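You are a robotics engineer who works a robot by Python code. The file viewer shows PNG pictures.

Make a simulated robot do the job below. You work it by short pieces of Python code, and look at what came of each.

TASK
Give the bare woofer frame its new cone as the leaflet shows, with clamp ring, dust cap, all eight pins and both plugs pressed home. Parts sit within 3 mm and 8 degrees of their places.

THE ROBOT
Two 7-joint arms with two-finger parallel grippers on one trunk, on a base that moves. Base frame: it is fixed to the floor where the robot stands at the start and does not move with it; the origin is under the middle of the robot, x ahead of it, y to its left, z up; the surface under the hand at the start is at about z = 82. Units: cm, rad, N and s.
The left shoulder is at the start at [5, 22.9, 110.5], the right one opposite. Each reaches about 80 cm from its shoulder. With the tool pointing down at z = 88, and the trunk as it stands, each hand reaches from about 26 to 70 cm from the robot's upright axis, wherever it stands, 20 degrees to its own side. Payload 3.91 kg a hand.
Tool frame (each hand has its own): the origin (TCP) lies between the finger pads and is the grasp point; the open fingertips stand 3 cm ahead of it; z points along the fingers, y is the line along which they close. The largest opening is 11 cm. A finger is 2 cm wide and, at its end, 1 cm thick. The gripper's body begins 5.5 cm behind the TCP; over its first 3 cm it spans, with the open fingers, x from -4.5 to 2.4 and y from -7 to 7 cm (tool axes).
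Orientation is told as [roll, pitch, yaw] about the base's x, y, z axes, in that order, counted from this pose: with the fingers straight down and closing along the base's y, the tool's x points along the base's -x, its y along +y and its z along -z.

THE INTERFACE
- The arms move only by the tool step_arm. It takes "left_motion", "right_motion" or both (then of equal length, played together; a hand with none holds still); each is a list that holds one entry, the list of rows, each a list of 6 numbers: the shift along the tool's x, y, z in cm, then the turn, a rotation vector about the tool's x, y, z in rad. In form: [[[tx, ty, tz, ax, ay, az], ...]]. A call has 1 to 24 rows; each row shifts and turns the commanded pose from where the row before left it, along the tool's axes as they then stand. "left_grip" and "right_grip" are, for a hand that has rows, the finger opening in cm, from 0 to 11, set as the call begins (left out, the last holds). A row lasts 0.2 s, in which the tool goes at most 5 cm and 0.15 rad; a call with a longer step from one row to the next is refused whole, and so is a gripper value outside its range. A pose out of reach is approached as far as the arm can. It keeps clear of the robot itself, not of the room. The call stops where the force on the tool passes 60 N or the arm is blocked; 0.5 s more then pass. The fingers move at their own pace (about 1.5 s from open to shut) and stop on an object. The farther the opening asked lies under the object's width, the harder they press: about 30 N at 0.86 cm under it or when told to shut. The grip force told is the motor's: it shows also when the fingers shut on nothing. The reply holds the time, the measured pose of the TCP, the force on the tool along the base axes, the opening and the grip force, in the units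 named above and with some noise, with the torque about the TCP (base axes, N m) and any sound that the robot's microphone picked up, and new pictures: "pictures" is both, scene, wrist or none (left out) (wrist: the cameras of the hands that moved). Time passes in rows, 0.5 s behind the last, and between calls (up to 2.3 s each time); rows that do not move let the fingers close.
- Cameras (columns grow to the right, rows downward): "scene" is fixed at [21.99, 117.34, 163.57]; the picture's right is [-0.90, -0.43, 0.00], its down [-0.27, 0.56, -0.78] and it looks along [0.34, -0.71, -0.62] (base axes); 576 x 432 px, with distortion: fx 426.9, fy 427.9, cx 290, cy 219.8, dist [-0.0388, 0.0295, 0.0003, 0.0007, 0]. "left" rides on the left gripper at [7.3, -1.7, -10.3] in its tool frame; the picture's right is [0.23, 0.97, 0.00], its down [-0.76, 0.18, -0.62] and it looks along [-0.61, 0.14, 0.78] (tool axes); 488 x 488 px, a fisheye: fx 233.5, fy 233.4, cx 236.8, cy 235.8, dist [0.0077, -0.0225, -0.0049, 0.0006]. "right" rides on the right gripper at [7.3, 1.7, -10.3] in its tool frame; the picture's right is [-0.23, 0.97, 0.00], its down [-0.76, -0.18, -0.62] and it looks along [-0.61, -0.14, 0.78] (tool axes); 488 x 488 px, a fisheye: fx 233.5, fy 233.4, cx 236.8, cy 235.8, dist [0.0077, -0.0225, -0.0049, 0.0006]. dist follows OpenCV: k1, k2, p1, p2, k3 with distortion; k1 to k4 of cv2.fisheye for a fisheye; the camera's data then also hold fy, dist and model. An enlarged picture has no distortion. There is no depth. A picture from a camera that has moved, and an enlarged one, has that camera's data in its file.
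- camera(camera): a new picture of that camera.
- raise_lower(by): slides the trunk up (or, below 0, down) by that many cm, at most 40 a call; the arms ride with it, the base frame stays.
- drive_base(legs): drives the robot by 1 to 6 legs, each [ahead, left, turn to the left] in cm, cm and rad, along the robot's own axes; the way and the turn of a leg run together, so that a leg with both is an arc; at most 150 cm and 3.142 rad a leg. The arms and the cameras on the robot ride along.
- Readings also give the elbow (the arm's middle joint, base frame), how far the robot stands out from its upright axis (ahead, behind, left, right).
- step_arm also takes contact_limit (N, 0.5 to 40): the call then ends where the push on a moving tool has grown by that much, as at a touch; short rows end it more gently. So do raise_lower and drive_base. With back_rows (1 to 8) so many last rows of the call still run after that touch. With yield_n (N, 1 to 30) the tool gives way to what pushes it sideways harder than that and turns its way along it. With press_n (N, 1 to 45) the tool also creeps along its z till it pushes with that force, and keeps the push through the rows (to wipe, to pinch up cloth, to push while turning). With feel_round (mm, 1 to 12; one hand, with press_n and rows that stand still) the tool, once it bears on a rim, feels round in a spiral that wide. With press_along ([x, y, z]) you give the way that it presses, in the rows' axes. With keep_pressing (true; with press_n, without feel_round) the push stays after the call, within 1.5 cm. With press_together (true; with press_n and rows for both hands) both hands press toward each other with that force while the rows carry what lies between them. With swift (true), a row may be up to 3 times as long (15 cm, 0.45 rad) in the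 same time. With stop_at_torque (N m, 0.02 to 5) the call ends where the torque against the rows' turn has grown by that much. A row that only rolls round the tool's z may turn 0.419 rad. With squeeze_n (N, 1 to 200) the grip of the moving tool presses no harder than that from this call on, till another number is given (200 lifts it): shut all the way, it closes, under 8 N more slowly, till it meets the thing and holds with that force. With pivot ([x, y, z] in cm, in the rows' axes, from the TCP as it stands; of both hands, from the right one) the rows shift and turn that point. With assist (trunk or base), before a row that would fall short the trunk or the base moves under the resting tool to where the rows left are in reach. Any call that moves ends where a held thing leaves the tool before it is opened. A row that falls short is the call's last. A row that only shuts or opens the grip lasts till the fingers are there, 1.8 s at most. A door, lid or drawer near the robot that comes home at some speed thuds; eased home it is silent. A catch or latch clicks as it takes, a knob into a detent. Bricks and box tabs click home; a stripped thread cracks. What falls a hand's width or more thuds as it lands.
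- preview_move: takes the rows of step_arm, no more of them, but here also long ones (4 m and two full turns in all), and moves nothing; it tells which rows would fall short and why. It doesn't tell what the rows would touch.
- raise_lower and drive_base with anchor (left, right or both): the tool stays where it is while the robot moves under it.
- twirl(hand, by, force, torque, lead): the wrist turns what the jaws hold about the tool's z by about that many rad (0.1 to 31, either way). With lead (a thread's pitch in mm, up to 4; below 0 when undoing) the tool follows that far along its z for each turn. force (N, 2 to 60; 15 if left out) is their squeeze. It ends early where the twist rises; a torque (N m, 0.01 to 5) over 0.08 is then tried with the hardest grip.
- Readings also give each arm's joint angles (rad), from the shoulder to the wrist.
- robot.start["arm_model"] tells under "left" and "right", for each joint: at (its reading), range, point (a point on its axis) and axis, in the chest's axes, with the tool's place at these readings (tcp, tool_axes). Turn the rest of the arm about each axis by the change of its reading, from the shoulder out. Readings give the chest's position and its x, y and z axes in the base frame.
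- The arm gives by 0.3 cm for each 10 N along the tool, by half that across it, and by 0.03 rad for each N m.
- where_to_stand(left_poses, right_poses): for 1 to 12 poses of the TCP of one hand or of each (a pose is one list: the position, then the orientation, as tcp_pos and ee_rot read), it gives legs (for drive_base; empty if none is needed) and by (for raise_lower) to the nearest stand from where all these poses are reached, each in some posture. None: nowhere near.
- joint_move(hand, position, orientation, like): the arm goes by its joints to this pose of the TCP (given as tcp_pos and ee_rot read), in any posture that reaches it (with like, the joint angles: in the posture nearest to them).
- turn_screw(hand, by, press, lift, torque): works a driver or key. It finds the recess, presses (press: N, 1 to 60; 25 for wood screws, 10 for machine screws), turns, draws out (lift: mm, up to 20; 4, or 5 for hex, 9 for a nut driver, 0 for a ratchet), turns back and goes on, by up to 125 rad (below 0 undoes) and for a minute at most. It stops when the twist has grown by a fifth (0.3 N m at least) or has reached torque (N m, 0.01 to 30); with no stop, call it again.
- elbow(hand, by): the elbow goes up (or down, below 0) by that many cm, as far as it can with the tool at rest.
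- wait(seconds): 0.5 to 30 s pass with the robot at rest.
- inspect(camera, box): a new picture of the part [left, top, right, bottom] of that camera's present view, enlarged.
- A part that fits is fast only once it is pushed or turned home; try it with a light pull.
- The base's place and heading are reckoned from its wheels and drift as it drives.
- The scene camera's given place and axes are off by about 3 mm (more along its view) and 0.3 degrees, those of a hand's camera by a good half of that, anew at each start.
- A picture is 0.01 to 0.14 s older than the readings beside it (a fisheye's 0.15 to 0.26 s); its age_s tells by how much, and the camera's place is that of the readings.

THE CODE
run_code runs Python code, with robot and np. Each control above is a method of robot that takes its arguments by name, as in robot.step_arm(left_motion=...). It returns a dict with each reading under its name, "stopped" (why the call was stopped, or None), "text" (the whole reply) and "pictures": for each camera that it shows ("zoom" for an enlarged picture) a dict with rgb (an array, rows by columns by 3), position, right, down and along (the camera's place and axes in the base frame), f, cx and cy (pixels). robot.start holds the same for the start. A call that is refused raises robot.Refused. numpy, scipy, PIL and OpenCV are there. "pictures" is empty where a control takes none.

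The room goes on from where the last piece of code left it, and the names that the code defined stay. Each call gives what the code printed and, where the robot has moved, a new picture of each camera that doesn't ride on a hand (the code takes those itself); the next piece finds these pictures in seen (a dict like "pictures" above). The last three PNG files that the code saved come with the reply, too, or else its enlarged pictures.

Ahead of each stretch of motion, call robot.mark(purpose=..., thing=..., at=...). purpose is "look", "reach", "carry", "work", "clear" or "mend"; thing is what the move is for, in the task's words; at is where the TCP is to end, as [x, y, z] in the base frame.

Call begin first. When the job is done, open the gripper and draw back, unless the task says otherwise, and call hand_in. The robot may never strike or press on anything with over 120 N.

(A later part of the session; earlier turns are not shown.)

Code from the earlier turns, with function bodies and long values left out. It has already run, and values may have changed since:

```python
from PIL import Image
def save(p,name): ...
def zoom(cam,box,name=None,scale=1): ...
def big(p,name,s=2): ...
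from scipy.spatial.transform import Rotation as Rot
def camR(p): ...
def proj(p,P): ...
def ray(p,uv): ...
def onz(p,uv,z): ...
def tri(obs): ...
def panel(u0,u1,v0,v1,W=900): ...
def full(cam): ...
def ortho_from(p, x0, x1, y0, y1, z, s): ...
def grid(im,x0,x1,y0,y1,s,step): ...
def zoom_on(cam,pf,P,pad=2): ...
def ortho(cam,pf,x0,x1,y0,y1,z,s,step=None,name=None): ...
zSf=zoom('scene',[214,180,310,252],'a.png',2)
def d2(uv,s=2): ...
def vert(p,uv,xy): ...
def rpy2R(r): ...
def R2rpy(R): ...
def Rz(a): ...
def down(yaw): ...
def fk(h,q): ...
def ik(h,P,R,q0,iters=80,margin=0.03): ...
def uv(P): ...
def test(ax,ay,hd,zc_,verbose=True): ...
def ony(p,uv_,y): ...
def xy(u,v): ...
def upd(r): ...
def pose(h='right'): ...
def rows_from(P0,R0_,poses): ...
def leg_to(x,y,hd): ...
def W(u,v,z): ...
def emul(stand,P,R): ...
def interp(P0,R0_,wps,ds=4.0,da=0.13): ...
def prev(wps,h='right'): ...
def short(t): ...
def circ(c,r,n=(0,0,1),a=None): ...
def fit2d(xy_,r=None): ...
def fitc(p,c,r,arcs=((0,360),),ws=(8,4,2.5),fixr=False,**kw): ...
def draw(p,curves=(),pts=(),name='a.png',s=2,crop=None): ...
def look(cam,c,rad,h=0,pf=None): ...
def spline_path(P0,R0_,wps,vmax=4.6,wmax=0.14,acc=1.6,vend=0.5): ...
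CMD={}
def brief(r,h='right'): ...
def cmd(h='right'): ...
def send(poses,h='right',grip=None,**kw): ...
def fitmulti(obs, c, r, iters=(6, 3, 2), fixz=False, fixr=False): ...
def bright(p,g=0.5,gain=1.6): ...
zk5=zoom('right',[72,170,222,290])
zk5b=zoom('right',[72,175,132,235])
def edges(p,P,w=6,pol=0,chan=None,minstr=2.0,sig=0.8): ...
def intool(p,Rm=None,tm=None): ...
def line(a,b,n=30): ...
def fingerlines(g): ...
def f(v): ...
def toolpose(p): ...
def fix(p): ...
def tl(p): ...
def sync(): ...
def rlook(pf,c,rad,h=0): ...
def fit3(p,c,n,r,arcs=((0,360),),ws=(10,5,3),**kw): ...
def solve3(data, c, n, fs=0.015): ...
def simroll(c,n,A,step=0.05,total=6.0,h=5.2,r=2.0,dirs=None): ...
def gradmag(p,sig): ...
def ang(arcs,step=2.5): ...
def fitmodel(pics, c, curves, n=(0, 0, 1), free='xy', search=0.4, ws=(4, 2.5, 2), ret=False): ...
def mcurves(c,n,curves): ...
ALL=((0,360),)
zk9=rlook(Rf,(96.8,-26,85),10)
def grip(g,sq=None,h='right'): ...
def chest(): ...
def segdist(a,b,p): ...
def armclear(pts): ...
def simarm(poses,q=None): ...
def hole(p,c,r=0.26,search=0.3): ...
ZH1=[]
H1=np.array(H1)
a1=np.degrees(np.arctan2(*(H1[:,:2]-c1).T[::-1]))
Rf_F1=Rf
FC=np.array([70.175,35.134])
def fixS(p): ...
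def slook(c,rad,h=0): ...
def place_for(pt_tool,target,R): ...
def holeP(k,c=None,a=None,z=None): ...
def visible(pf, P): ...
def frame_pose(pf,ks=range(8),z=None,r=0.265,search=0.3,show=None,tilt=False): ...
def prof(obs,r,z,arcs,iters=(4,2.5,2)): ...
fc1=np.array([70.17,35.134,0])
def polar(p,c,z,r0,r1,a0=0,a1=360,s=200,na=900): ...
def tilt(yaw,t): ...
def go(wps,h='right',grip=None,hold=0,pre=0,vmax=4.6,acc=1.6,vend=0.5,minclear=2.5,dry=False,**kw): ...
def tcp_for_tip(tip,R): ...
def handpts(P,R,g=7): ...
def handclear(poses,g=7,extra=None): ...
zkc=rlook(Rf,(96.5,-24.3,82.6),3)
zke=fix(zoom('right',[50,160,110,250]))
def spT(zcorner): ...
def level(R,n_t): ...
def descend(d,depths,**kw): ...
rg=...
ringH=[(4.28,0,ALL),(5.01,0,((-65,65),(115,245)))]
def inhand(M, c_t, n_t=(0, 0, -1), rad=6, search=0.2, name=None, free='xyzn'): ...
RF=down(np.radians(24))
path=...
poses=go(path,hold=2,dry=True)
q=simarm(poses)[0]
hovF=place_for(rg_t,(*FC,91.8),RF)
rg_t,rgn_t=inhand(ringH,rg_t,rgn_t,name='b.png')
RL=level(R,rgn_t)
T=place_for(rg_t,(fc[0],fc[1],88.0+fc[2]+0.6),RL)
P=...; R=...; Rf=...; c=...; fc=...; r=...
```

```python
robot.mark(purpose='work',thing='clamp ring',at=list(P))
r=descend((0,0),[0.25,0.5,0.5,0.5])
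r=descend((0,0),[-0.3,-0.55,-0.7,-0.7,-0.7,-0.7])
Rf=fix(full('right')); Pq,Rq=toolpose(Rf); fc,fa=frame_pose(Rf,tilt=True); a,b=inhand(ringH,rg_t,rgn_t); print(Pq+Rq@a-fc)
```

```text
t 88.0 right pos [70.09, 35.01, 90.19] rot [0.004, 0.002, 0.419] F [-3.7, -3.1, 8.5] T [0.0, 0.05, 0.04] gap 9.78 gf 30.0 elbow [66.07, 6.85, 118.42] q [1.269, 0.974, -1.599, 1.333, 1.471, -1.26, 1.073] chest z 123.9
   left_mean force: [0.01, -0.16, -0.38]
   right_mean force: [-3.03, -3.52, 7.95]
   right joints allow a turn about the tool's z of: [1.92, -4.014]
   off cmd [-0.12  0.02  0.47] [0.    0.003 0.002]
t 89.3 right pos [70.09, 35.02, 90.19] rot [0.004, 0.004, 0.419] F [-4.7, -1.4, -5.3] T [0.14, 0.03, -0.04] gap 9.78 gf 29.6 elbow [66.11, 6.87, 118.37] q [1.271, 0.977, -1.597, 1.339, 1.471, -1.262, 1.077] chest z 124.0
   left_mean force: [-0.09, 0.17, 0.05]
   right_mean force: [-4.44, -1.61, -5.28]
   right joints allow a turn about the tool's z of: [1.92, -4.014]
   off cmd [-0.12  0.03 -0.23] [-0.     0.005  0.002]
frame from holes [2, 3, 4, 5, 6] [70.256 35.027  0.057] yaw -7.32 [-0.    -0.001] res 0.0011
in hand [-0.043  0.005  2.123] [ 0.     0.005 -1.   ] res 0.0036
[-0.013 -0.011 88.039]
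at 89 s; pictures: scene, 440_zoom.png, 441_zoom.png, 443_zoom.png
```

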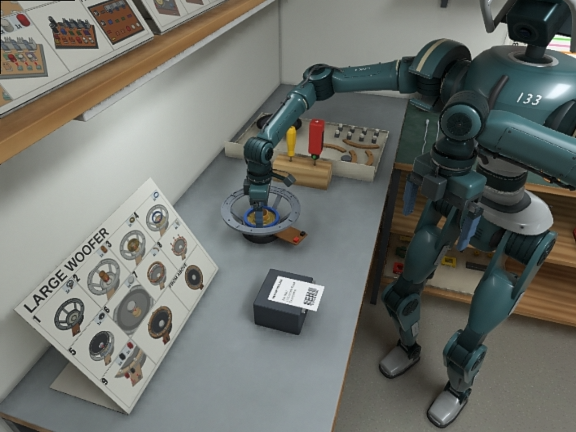

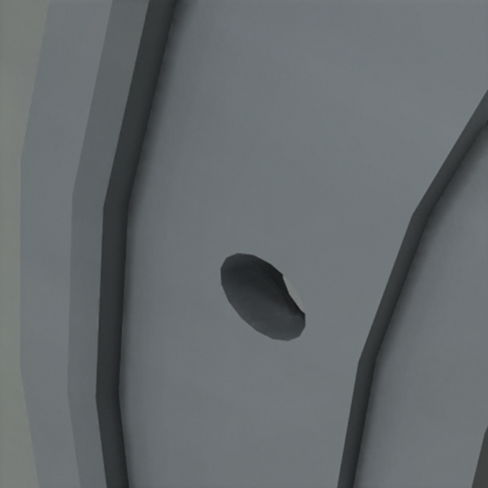

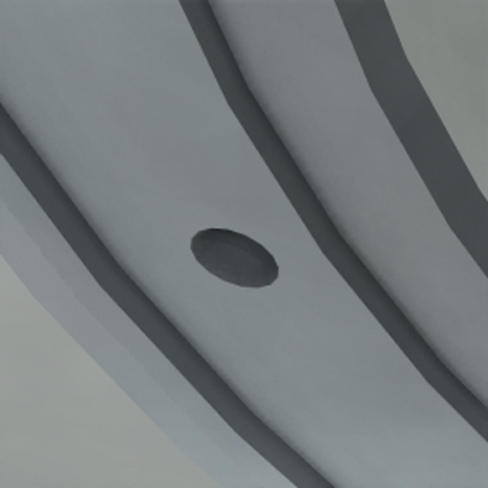

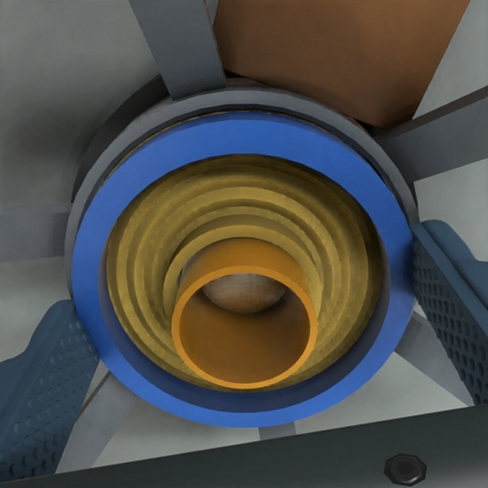

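```python
k5=bright(fix(zk5)); k9=bright(fix(zk9)); ke=bright(fix(zke)); kc=bright(fix(zkc)); k5b=bright(fix(zk5b))
print(fix(zk5)['position'],fix(zk9)['position'],ke['position'])
hp5=d2([(497,490),(510,462),(560,447),(600,455),(510,525),(540,555)]); hpc=d2([(287,470),(320,440),(400,435),(550,467),(700,537),(800,622),(813,660),(780,690),(700,697),(550,660),(400,595),(310,520)])
for zz in (82.6,82.7,82.8): print(zz,fit2d(onz(k5,hp5,zz)[:,:2]),fit2d(onz(kc,hpc,zz)[:,:2]))
o5=d2([(92,440),(110,350),(180,272),(300,220),(420,204),(600,237),(760,310),(900,460),(945,590),(935,680),(130,580),(250,710)]); oe=d2([(330,3),(480,115),(600,225),(750,385),(843,580),(835,700),(760,795),(640,855)])
j5=d2([(184,470),(200,395),(260,335),(215,575),(300,680),(400,752),(875,620),(860,690),(850,540)]); je=d2([(0,30),(200,150),(400,290),(560,440),(640,570),(640,660),(580,738),(400,805),(200,830),(0,828)])
for nm,a,b in (('outer',o5,oe),('junction',j5,je)):
    for zz in (84.9,85.1,85.3,85.5): print(nm,zz,fit2d(onz(k5,a,zz)[:,:2]),fit2d(onz(ke,b,zz)[:,:2]))
big(k9,'a.png')
```

```text
[ 79.546 -11.453 106.31 ] [ 77.447 -15.486 102.561] [86.341 -4.302 97.537]
82.6 (array([ 96.753, -24.687]), np.float64(1.9633049233403412), np.float64(0.005967386695132415)) (array([ 96.83 , -24.862]), np.float64(2.0789456264450874), np.float64(0.009664481100451594))
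82.7 (array([ 96.681, -24.631]), np.float64(1.9550110168173742), np.float64(0.005949250442642828)) (array([ 96.76 , -24.724]), np.float64(2.065024919534439), np.float64(0.009600833584645585))
82.8 (array([ 96.608, -24.575]), np.float64(1.9467171249053161), np.float64(0.005931075047422629)) (array([ 96.69 , -24.587]), np.float64(2.051104060473297), np.float64(0.009537359725517724))
outer 84.9 (array([ 97.374, -24.995]), np.float64(9.705419514557313), np.float64(0.03606008756760826)) (array([ 97.177, -26.035]), np.float64(10.213140425302074), np.float64(0.005130380170482951))
outer 85.1 (array([ 97.207, -24.868]), np.float64(9.61477819085565), np.float64(0.03571782272769042)) (array([ 97.005, -25.691]), np.float64(10.051624177824735), np.float64(0.005062743368541511))
outer 85.3 (array([ 97.041, -24.742]), np.float64(9.524136424218254), np.float64(0.03537509111690085)) (array([ 96.834, -25.347]), np.float64(9.890106546863644), np.float64(0.004995377886276131))
outer 85.5 (array([ 96.874, -24.616]), np.float64(9.433494239708057), np.float64(0.03503189979460064)) (array([ 96.662, -25.003]), np.float64(9.728587732268283), np.float64(0.004928298581088342))
junction 84.9 (array([ 97.237, -24.827]), np.float64(7.942854303853321), np.float64(0.07490639173403668)) (array([ 97.655, -25.486]), np.float64(7.6467038563384495), np.float64(0.019561850323323693))
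junction 85.1 (array([ 97.072, -24.702]), np.float64(7.868545940451917), np.float64(0.07423238883296257)) (array([ 97.476, -25.151]), np.float64(7.525604887965147), np.float64(0.019117245991851384))
junction 85.3 (array([ 96.906, -24.577]), np.float64(7.794236268268081), np.float64(0.0735590876666814)) (array([ 97.297, -24.816]), np.float64(7.404510110495439), np.float64(0.018677138379519675))
junction 85.5 (array([ 96.702, -24.408]), np.float64(7.70391083169934), np.float64(0.05354704780709252)) (array([ 97.118, -24.48 ]), np.float64(7.283422375556743), np.float64(0.018243610244452757))
at 89 s; pictures: a.png
```

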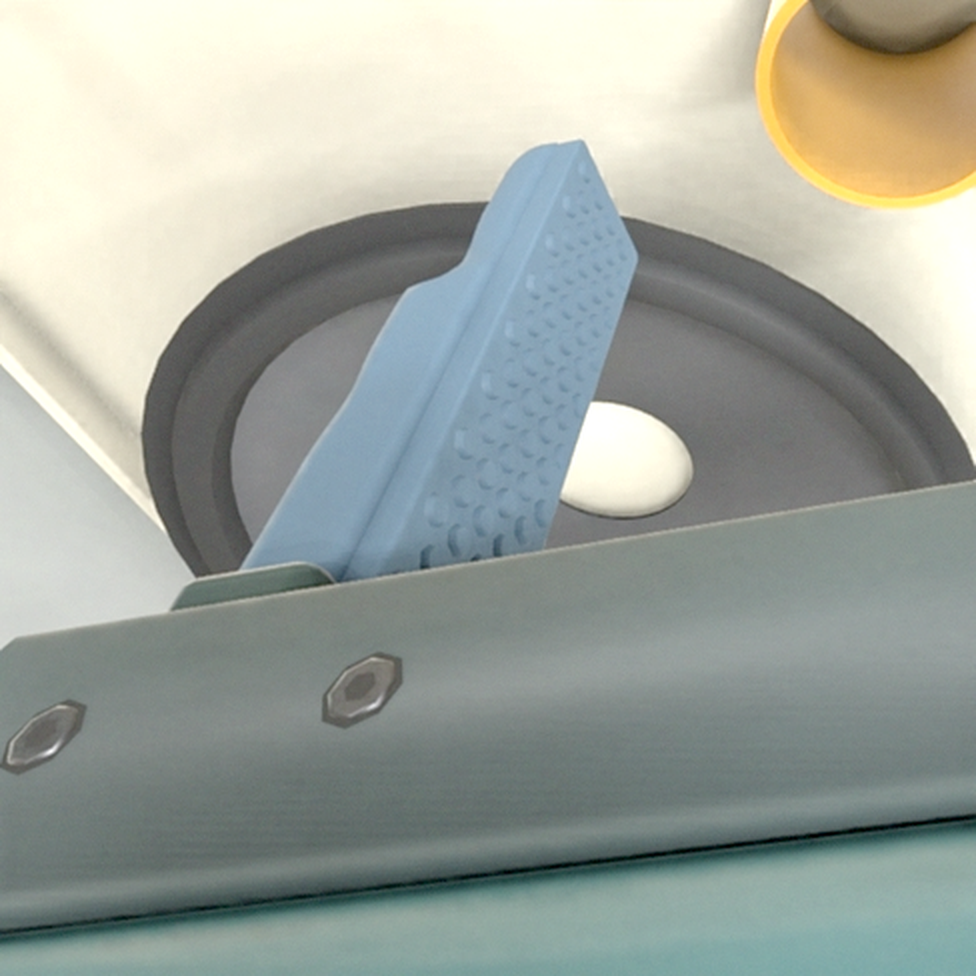

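```python
KC=np.array([96.72,-24.65])
def enh(im):
    g=im.astype(float); return np.clip((g-55)*3.0,0,255).astype(np.uint8)
ims=[polar(dict(k5,rgb=enh(k5['rgb'])),KC,85.65,6.6,10,0,360,s=130,na=1200),polar(dict(k9,rgb=enh(k9['rgb'])),KC,85.65,6.6,10,0,360,s=130,na=1200)]
Image.fromarray(np.vstack(ims)).save('a.png')
big(dict(k5b,rgb=enh(k5b['rgb'])),'b.png'); big(dict(ke,rgb=enh(ke['rgb'])),'c.png')
```

```text
at 89 s; pictures: a.png, b.png, c.png
```

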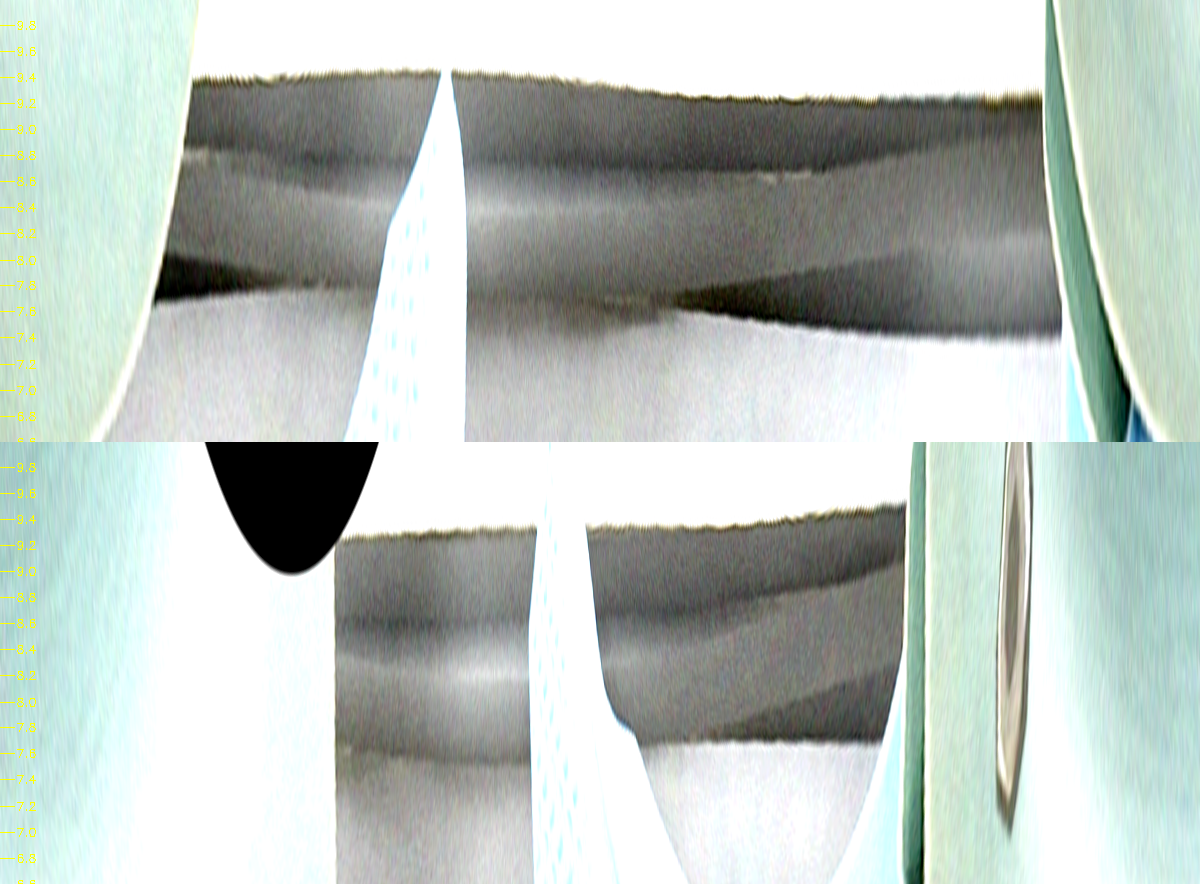

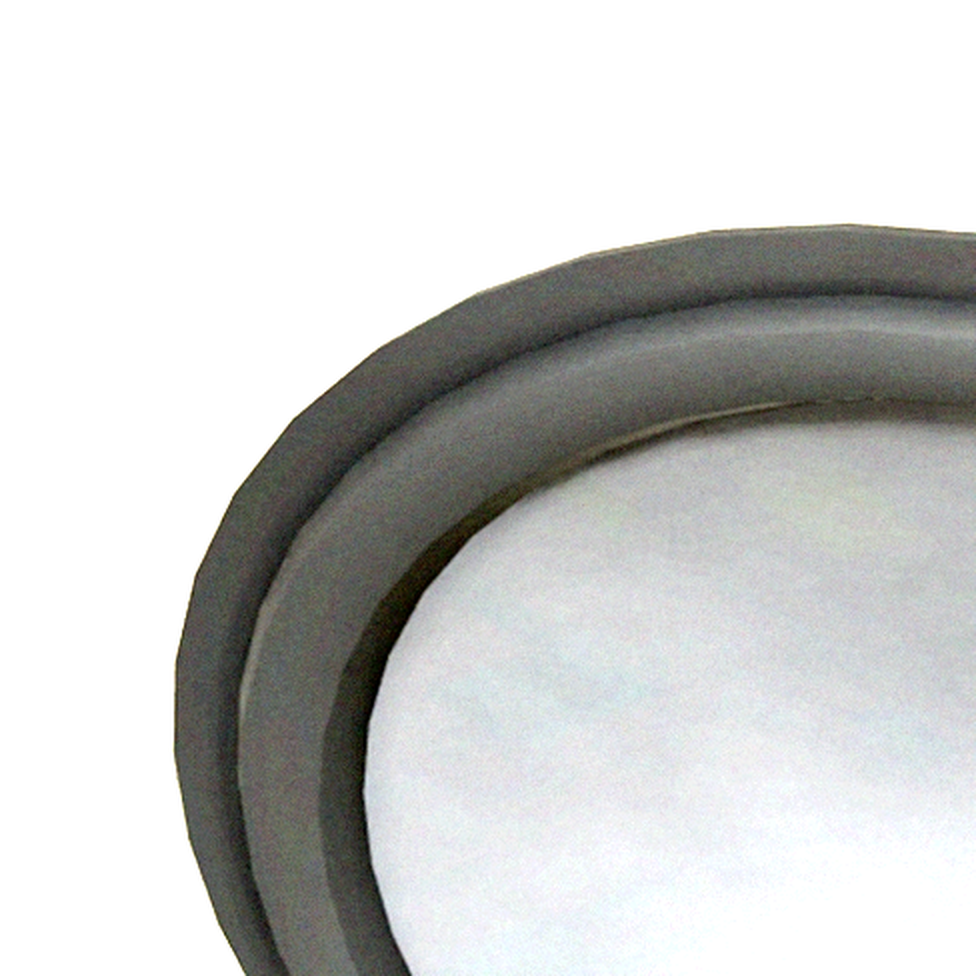

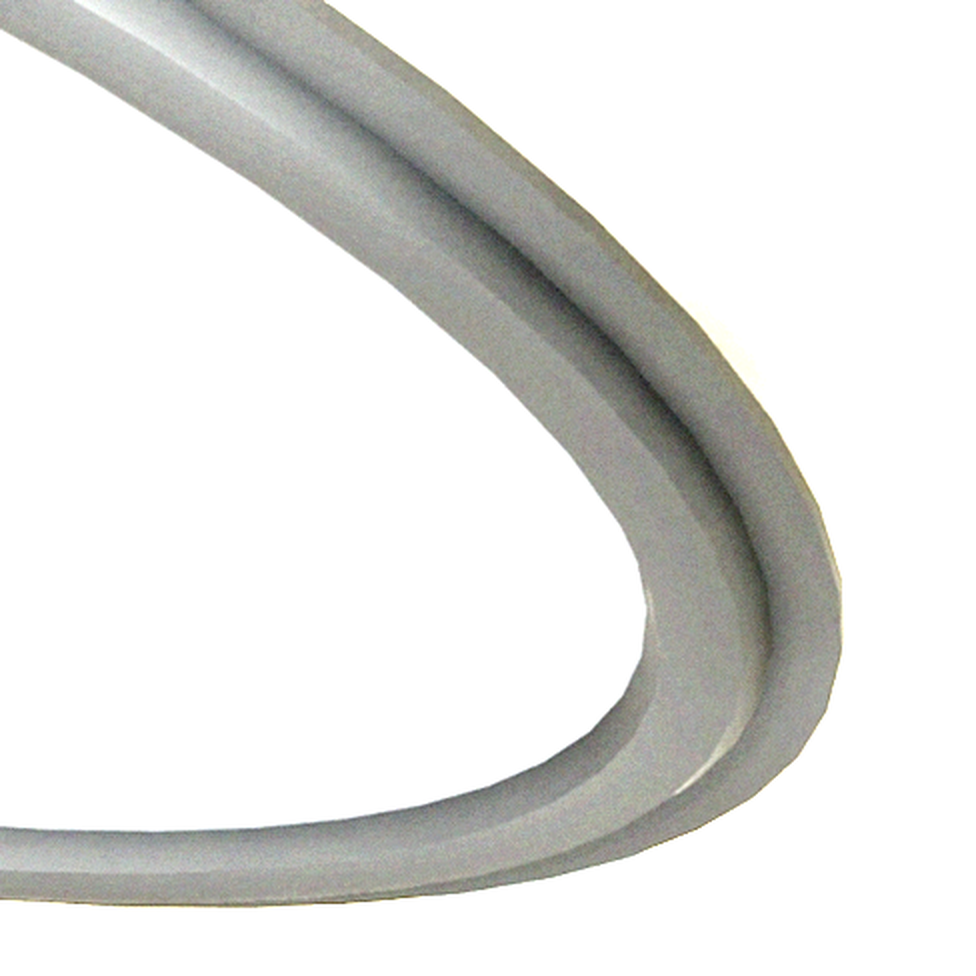

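```python
def leanR(phi,t):
    # closing axis radial (+y outward at azimuth phi), hand leaning outward by t
    psi=phi-np.pi/2; ax=np.array([-np.sin(phi),np.cos(phi),0]); return Rot.from_rotvec(ax*t).as_matrix()@down(psi)
PHI=np.radians(155); LT=np.radians(18); RK=leanR(PHI,LT); er=np.array([np.cos(PHI),np.sin(PHI),0]); print(RK[:,2]@er,RK[:,1])
robot.mark(purpose='clear',thing='clamp ring',at=list(P+[0,0,7]))
r=grip(11)
Rf=sync(); P,R=CMD['right']
hov=np.r_[KC,0]+8.45*er+[0,0,85.6+3.5]-3*RK[:,2]
p1=[(P+[0,0,4],R),(W(77,20,99),down(0.5))]
p2=[(W(86,-3,104),leanR(np.radians(135),0.12)),(W(86,-24,100),leanR(np.radians(150),0.26)),(hov,RK)]
poses=go(p1+p2,hold=2,dry=True); print(handclear(poses,11),hov)
r=go(p1,vend=3)
robot.mark(purpose='reach',thing='cone',at=list(hov-[0,0,3.6]))
r=go(p2,hold=2,grip=3.2)
Rf=sync(); big(bright(Rf,0.7,1.25),'a.png',2); zk=rlook(Rf,(*KC,85.6),9.8); big(bright(zk),'b.png'); big(slook((*FC,87),6.5,3),'c.png')
```

```text
-0.3090169943749474 [-0.862  0.402 -0.309]
t 90.3 right pos [70.1, 35.02, 90.2] rot [0.004, 0.002, 0.419] F [0.4, 0.4, 0.1] T [0.04, -0.03, 0.01] gap 11.01 gf 0.1 elbow [66.11, 6.87, 118.37] q [1.269, 0.977, -1.595, 1.339, 1.47, -1.262, 1.077] chest z 124.0
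   left_mean force: [-0.09, 0.01, 0.12]
   right_mean force: [-0.41, -0.24, -0.52]
   right joints allow a turn about the tool's z of: [1.92, -4.014]
   off cmd [-0.11  0.03 -0.22] [0.    0.003 0.002]
21 rows; clear 5.4 q [ 1.53  2.02 -2.07  1.19  1.55 -0.85 -0.77] elbow [ 56.3 -22.1 123.5] max elbow z 125.1 every row is in reach
3.4 [ 88.222 -20.687  91.953]
t 91.6 right pos [73.1, 31.2, 99.08] rot [-0.002, -0.003, 0.499] F [0.0, -0.7, -0.3] T [-0.01, -0.03, -0.03] gap 11.01 gf 0.0 elbow [66.68, 2.01, 121.41] q [1.393, 1.147, -1.513, 1.461, 1.508, -1.457, 0.93] chest z 124.0
   right joints allow a turn about the tool's z of: [2.094, -3.84]
   off cmd [-0.12  0.1   0.08] [-0.    -0.004 -0.001]
t 95.3 right pos [88.32, -20.51, 92.11] rot [-0.312, -0.004, 1.131] F [0.4, 0.1, -0.1] T [0.02, -0.01, -0.01] gap 3.18 gf 0.1 elbow [56.41, -21.85, 123.67] q [1.541, 2.021, -2.066, 1.19, 1.543, -0.86, -0.763] chest z 124.2
   left_mean force: [0.2, 0.0, -0.26]
   right_mean force: [0.42, -0.05, 0.1]
   right joints allow a turn about the tool's z of: [3.84, -2.094]
   off cmd [0.1  0.18 0.16] [ 0.005  0.    -0.003]
at 95 s; pictures: scene, a.png, b.png, c.png
```

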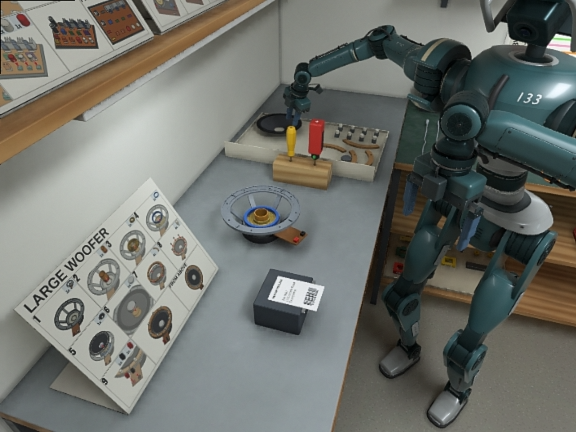

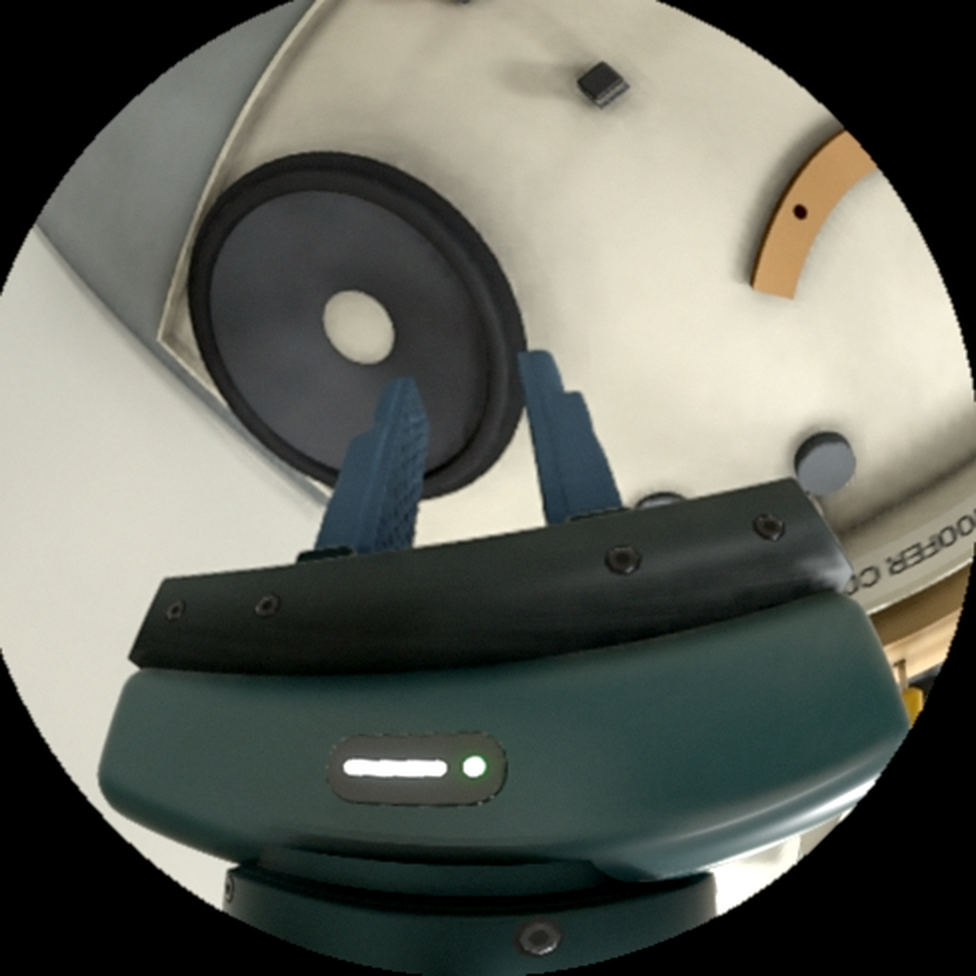

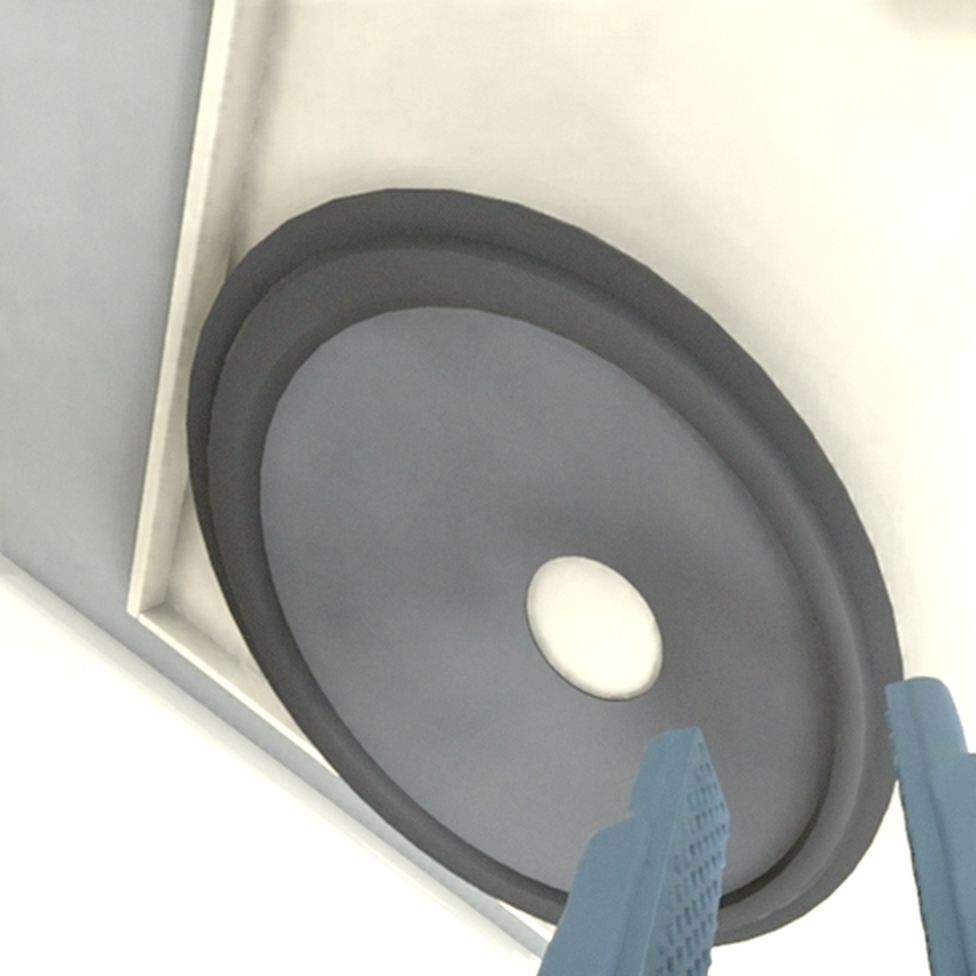

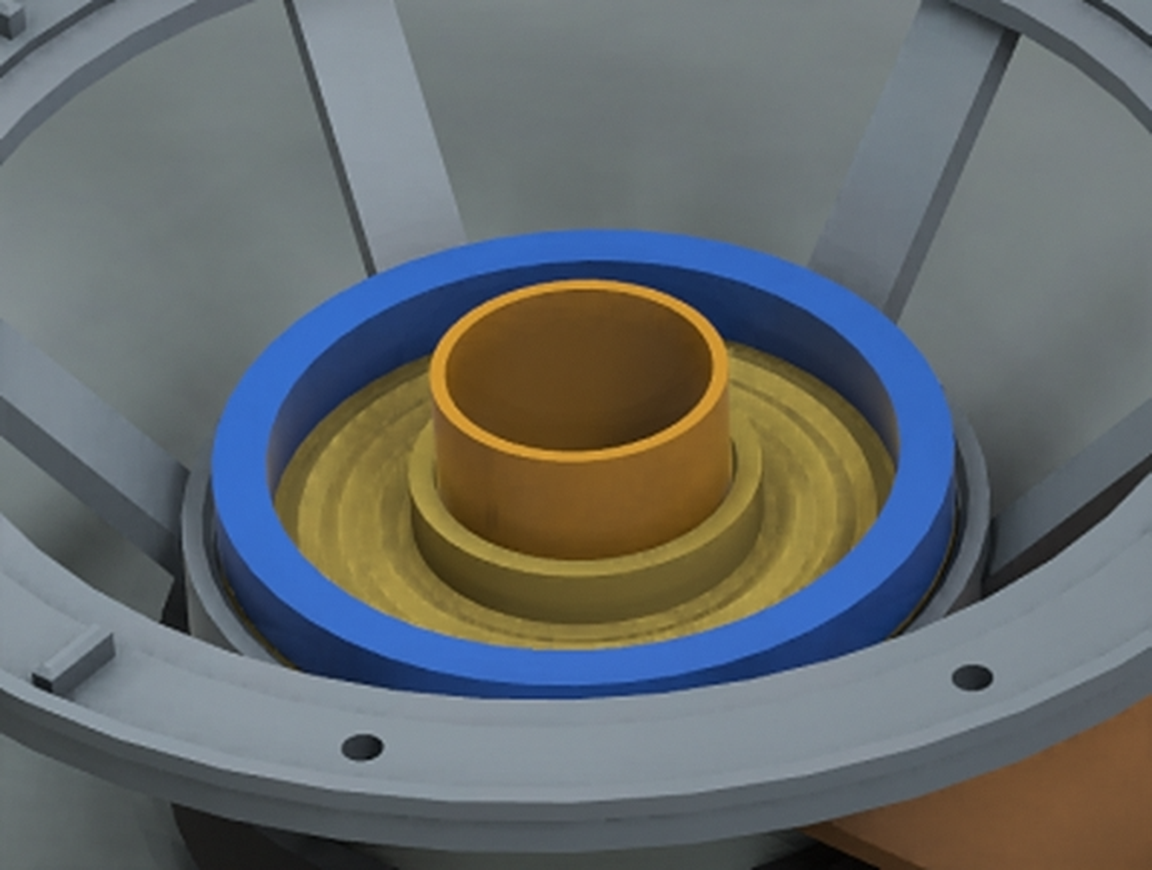

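```python
kb=bright(zk); zh_=bright(rlook(Rf,(*KC,82.7),2.6))
print(Rf['position'])
for zz in (82.6,82.7,82.8):
    c0=onz(zk,d2((595,628)),zz)[0]; c0,_,_=fitmodel(zh_,c0,[(2.06,0,((130,290),))],search=0.15); print('hole',fitc(zh_,c0,2.06,arcs=((130,300),),ws=(3,2))[:3], fitc(zh_,c0,2.06,arcs=((-30,110),),ws=(3,2))[:3])
po=d2([(189,400),(230,272),(330,203),(430,189),(560,222),(700,305),(820,445),(890,610),(885,820),(800,915),(290,725),(400,850)])
for zz in (85.5,85.6,85.7,85.8):
    c0,r0,_=fit2d(onz(kb,po[:10],zz)[:,:2]); print('outer',fitc(kb,np.r_[c0,zz],r0,arcs=((100,140),(170,320)),ws=(3,2))[:3])
pj=d2([(262,480),(275,400),(330,335),(285,600),(350,735),(450,850),(520,880),(790,870),(760,890)])
for zz in (85.5,85.6,85.7,85.8):
    c0,r0,_=fit2d(onz(kb,pj,zz)[:,:2]); print('junction',fitc(kb,np.r_[c0,zz],r0,arcs=((-70,40),(85,110)),ws=(3,2))[:3])
zg=bright(rlook(Rf,np.r_[KC,85.7]+8.5*er,2.2)); big(dict(zg,rgb=enh(zg['rgb'])),'a.png'); big(zh_,'b.png')
```

```text
[ 81.115 -24.78  101.405]
hole (array([ 96.877, -24.661,  82.6  ]), 2.070115288535991, 0.003981748645663918) (array([ 96.803, -24.665,  82.6  ]), 2.077893524790752, 0.0029681357649038453)
hole (array([ 96.791, -24.662,  82.7  ]), 2.057621079311298, 0.00411410157682468) (array([ 96.57 , -24.009,  82.7  ]), 1.395626476073816, 0.00498220619933587)
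hole (array([ 96.711, -24.663,  82.8  ]), 2.049426621929741, 0.004078893249820137) (array([ 96.739, -24.658,  82.8  ]), 2.075919635136861, 0.0013865578640430698)
outer (array([ 96.896, -24.687,  85.5  ]), 9.479560047787409, 0.011719043594728973)
outer (array([ 96.796, -24.687,  85.6  ]), 9.41996863840091, 0.011661021598962762)
outer (array([ 96.697, -24.688,  85.7  ]), 9.360379055284476, 0.011640185098150013)
outer (array([ 96.598, -24.688,  85.8  ]), 9.300789219775686, 0.011618751528994054)
junction (array([ 96.754, -24.666,  85.5  ]), 7.685183008208938, 0.004360740019806908)
junction (array([ 96.656, -24.667,  85.6  ]), 7.636867356433399, 0.004334746217544705)
junction (array([ 96.557, -24.668,  85.7  ]), 7.588552132831887, 0.004308691512837193)
junction (array([ 96.459, -24.669,  85.8  ]), 7.540237035169772, 0.0042826173631715925)
at 95 s; pictures: a.png, b.png
```

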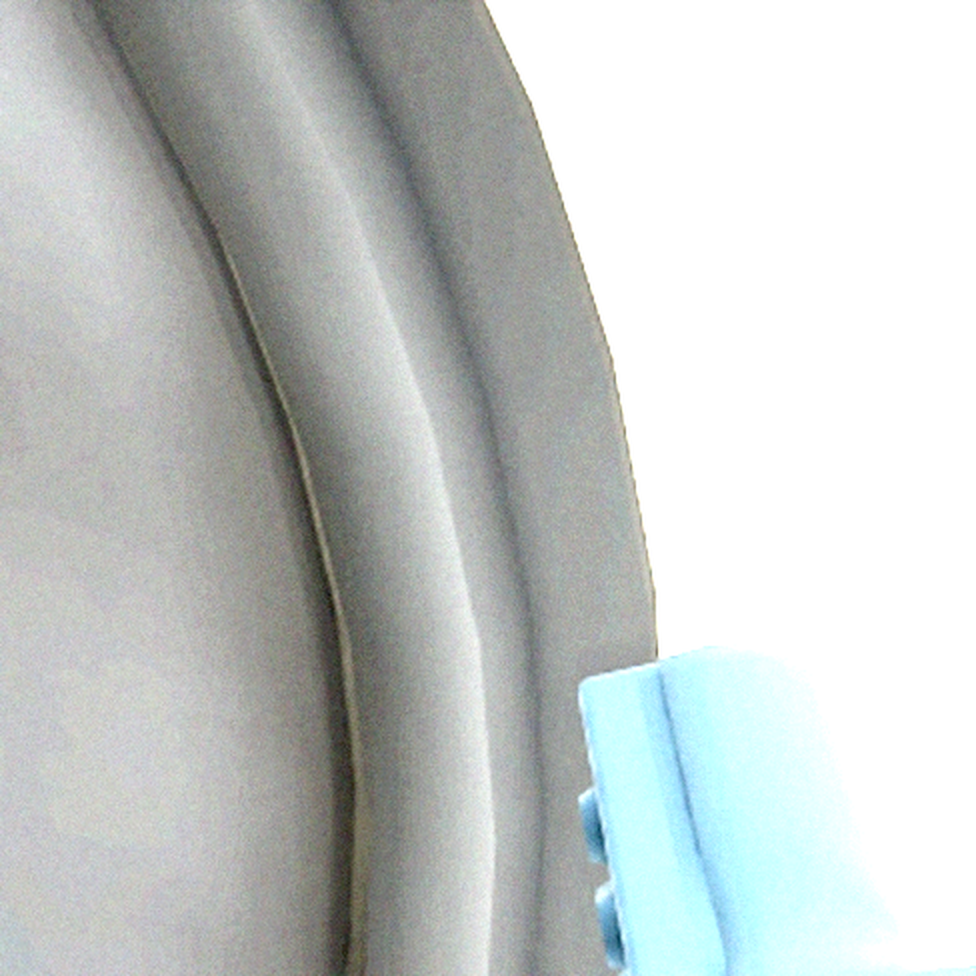

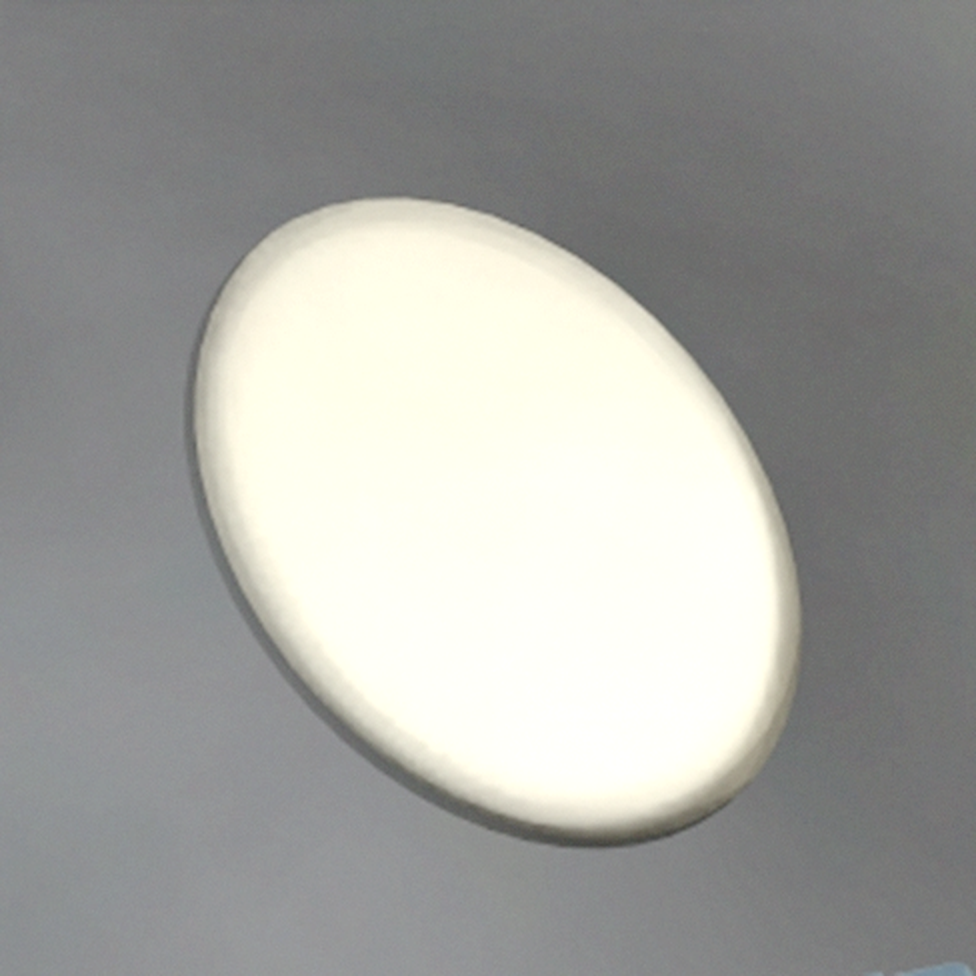

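```python
ims=[]
for z,c,a in zip(ZH1,H1,a1):
    ims.append(polar(z,fc1,91.0,8.0,12.0,a-14,a+14,s=220,na=230))
Image.fromarray(np.hstack(ims)).save('a.png')
print(Rf_F1['position'],a1)
zs=fixS(zSf); Image.fromarray(polar(zs,FC,91.0,8.0,12.2,-180,180,s=200,na=1400)).save('b.png')
```

```text
[ 63.872  34.297 113.34 ] [-164.86   150.128  105.114   60.116  -74.876 -119.86 ]
at 95 s; pictures: a.png, b.png
```

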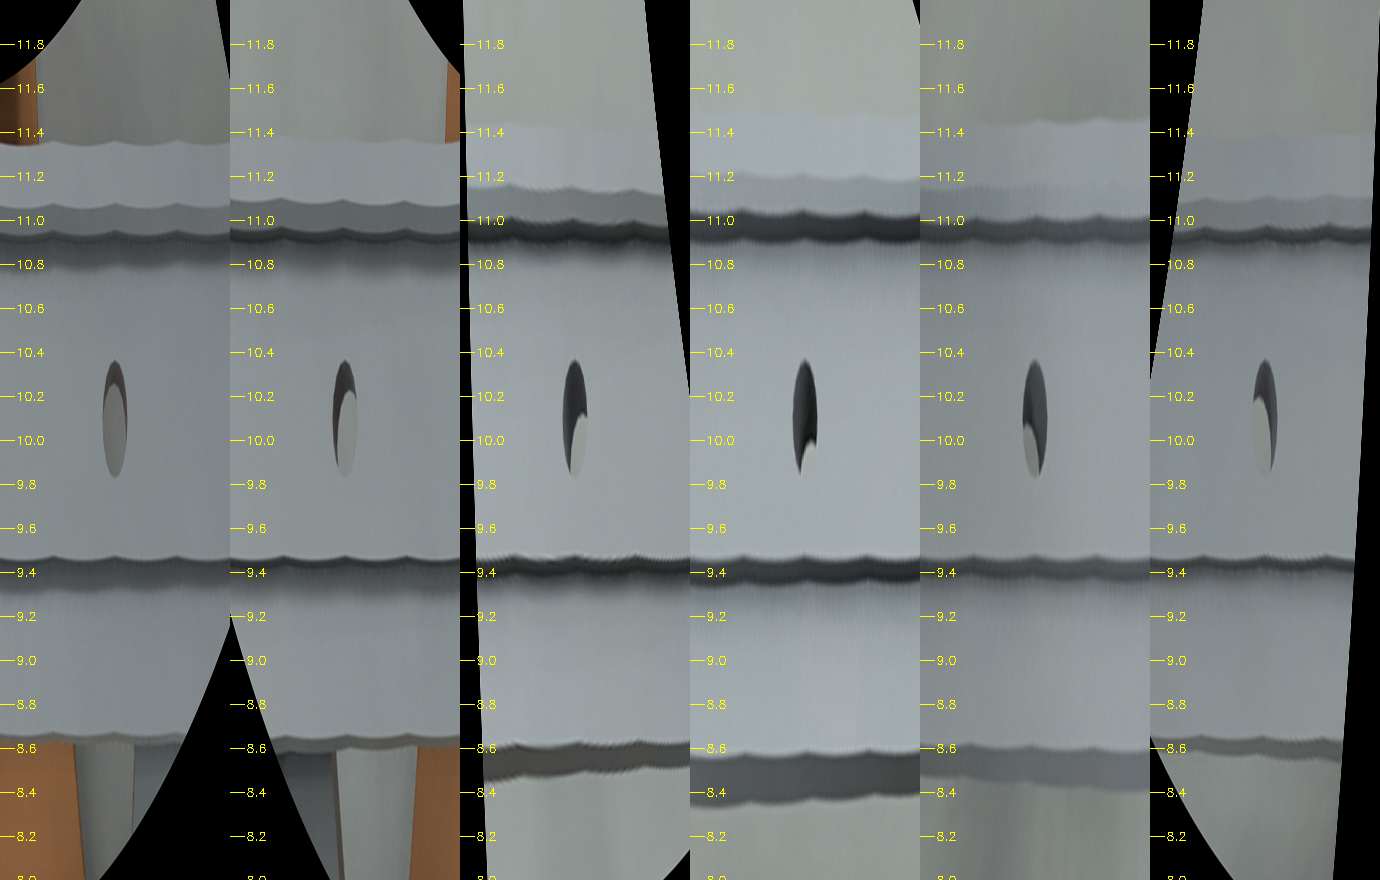

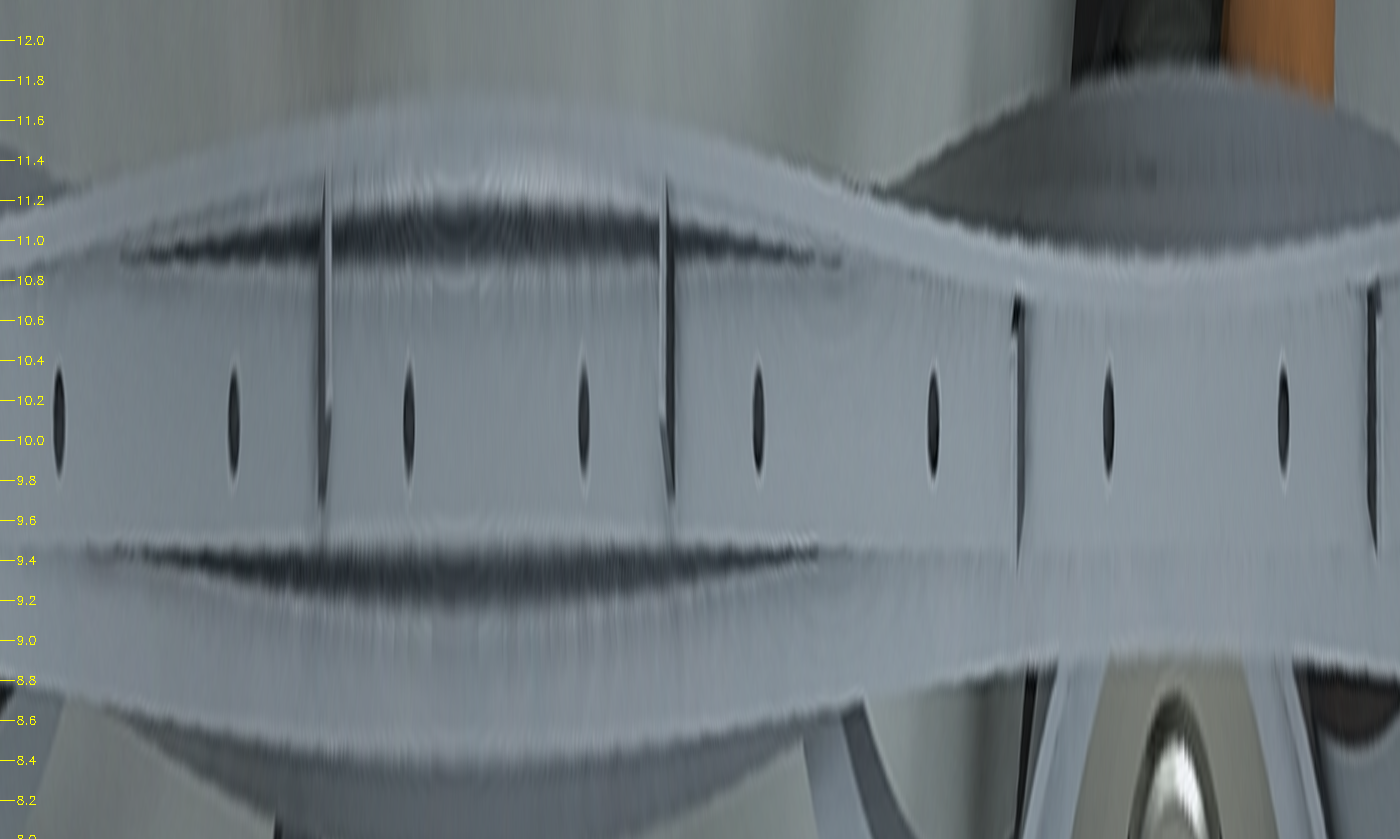

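```python
def arcs_from(phi,arcs): return tuple((np.degrees(phi)+a,np.degrees(phi)+b) for a,b in arcs)
def cone_fit(pf,c,n=(0,0,1),free='xyz',name=None,search=0.3):
    # c: centre of the flange's underside; picks the rim edge that is seen from this camera
    c=np.array(c,float); n=np.array(n,float)
    zw=bright(rlook(pf,c,9.8)); zh=bright(rlook(pf,c-2.85*n,2.7))
    d=pf['position']-c; az=np.arctan2(d[1],d[0])
    Mw=[(9.39,0.12,arcs_from(az,((20,75),))),(9.39,0.17,arcs_from(az,((75,165),))),(7.69,-0.06,arcs_from(az,((95,215),)))]
    Mh=[(2.07,-2.82,arcs_from(az,((-80,80),))),(2.07,-2.91,arcs_from(az,((130,230),)))]
    c,n,res=fitmodel([zw,zh],c,[Mw,Mh],n=n,free=free,search=search)
    if name: Image.fromarray(np.hstack([draw(zw,mcurves(c,n,Mw),name=None),draw(zh,mcurves(c,n,Mh),name=None)])).resize((1464,732),Image.LANCZOS).save(name)
    print('cone',c.round(3),n.round(4),'res %.4f'%res); return c,n
kc_,kn_=cone_fit(Rf,(96.76,-24.67,85.55),free='xyzn',name='a.png')
def tipT(kc_,up=0): return kc_+8.37*er+[0,0,-0.33+up]-3*RK[:,2]
r=go([(tipT(kc_,1.6),RK),(tipT(kc_,0.25),RK)],vmax=0.8,vend=0.25,hold=2,contact_limit=2.5)
Rf=sync(); P,R=CMD['right']; kc_,kn_=cone_fit(Rf,kc_,free='xyzn',name='b.png'); e=tipT(kc_)-P; print('to go: radial %.2f tangential %.2f z %.2f'%(e@er,e@np.cross([0,0,1],er),e[2]))
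zg=bright(rlook(Rf,kc_+8.5*er,2.6)); big(zg,'c.png')
```

```text
cone [ 96.774 -24.661  85.57 ] [ 0.004 -0.001  1.   ] res 0.0043
t 97.5 right pos [88.12, -20.85, 88.39] rot [-0.313, -0.002, 1.138] F [0.6, -0.9, -0.4] T [-0.02, 0.01, 0.0] gap 3.18 gf 0.0 elbow [57.77, -20.96, 122.43] q [1.623, 1.97, -2.264, 1.119, 1.606, -0.745, -0.787] chest z 124.2
   left_mean force: [-0.12, -0.14, 0.25]
   right_mean force: [0.32, 0.23, 0.05]
   right joints allow a turn about the tool's z of: [3.665, -2.094]
   off cmd [-0.23 -0.12  0.05] [0.002 0.    0.004]
cone [ 96.739 -24.682  85.554] [ 0.008 -0.009  1.   ] res 0.0081
to go: radial -0.14 tangential -0.10 z -0.17
at 98 s; pictures: scene, a.png, b.png, c.png
```

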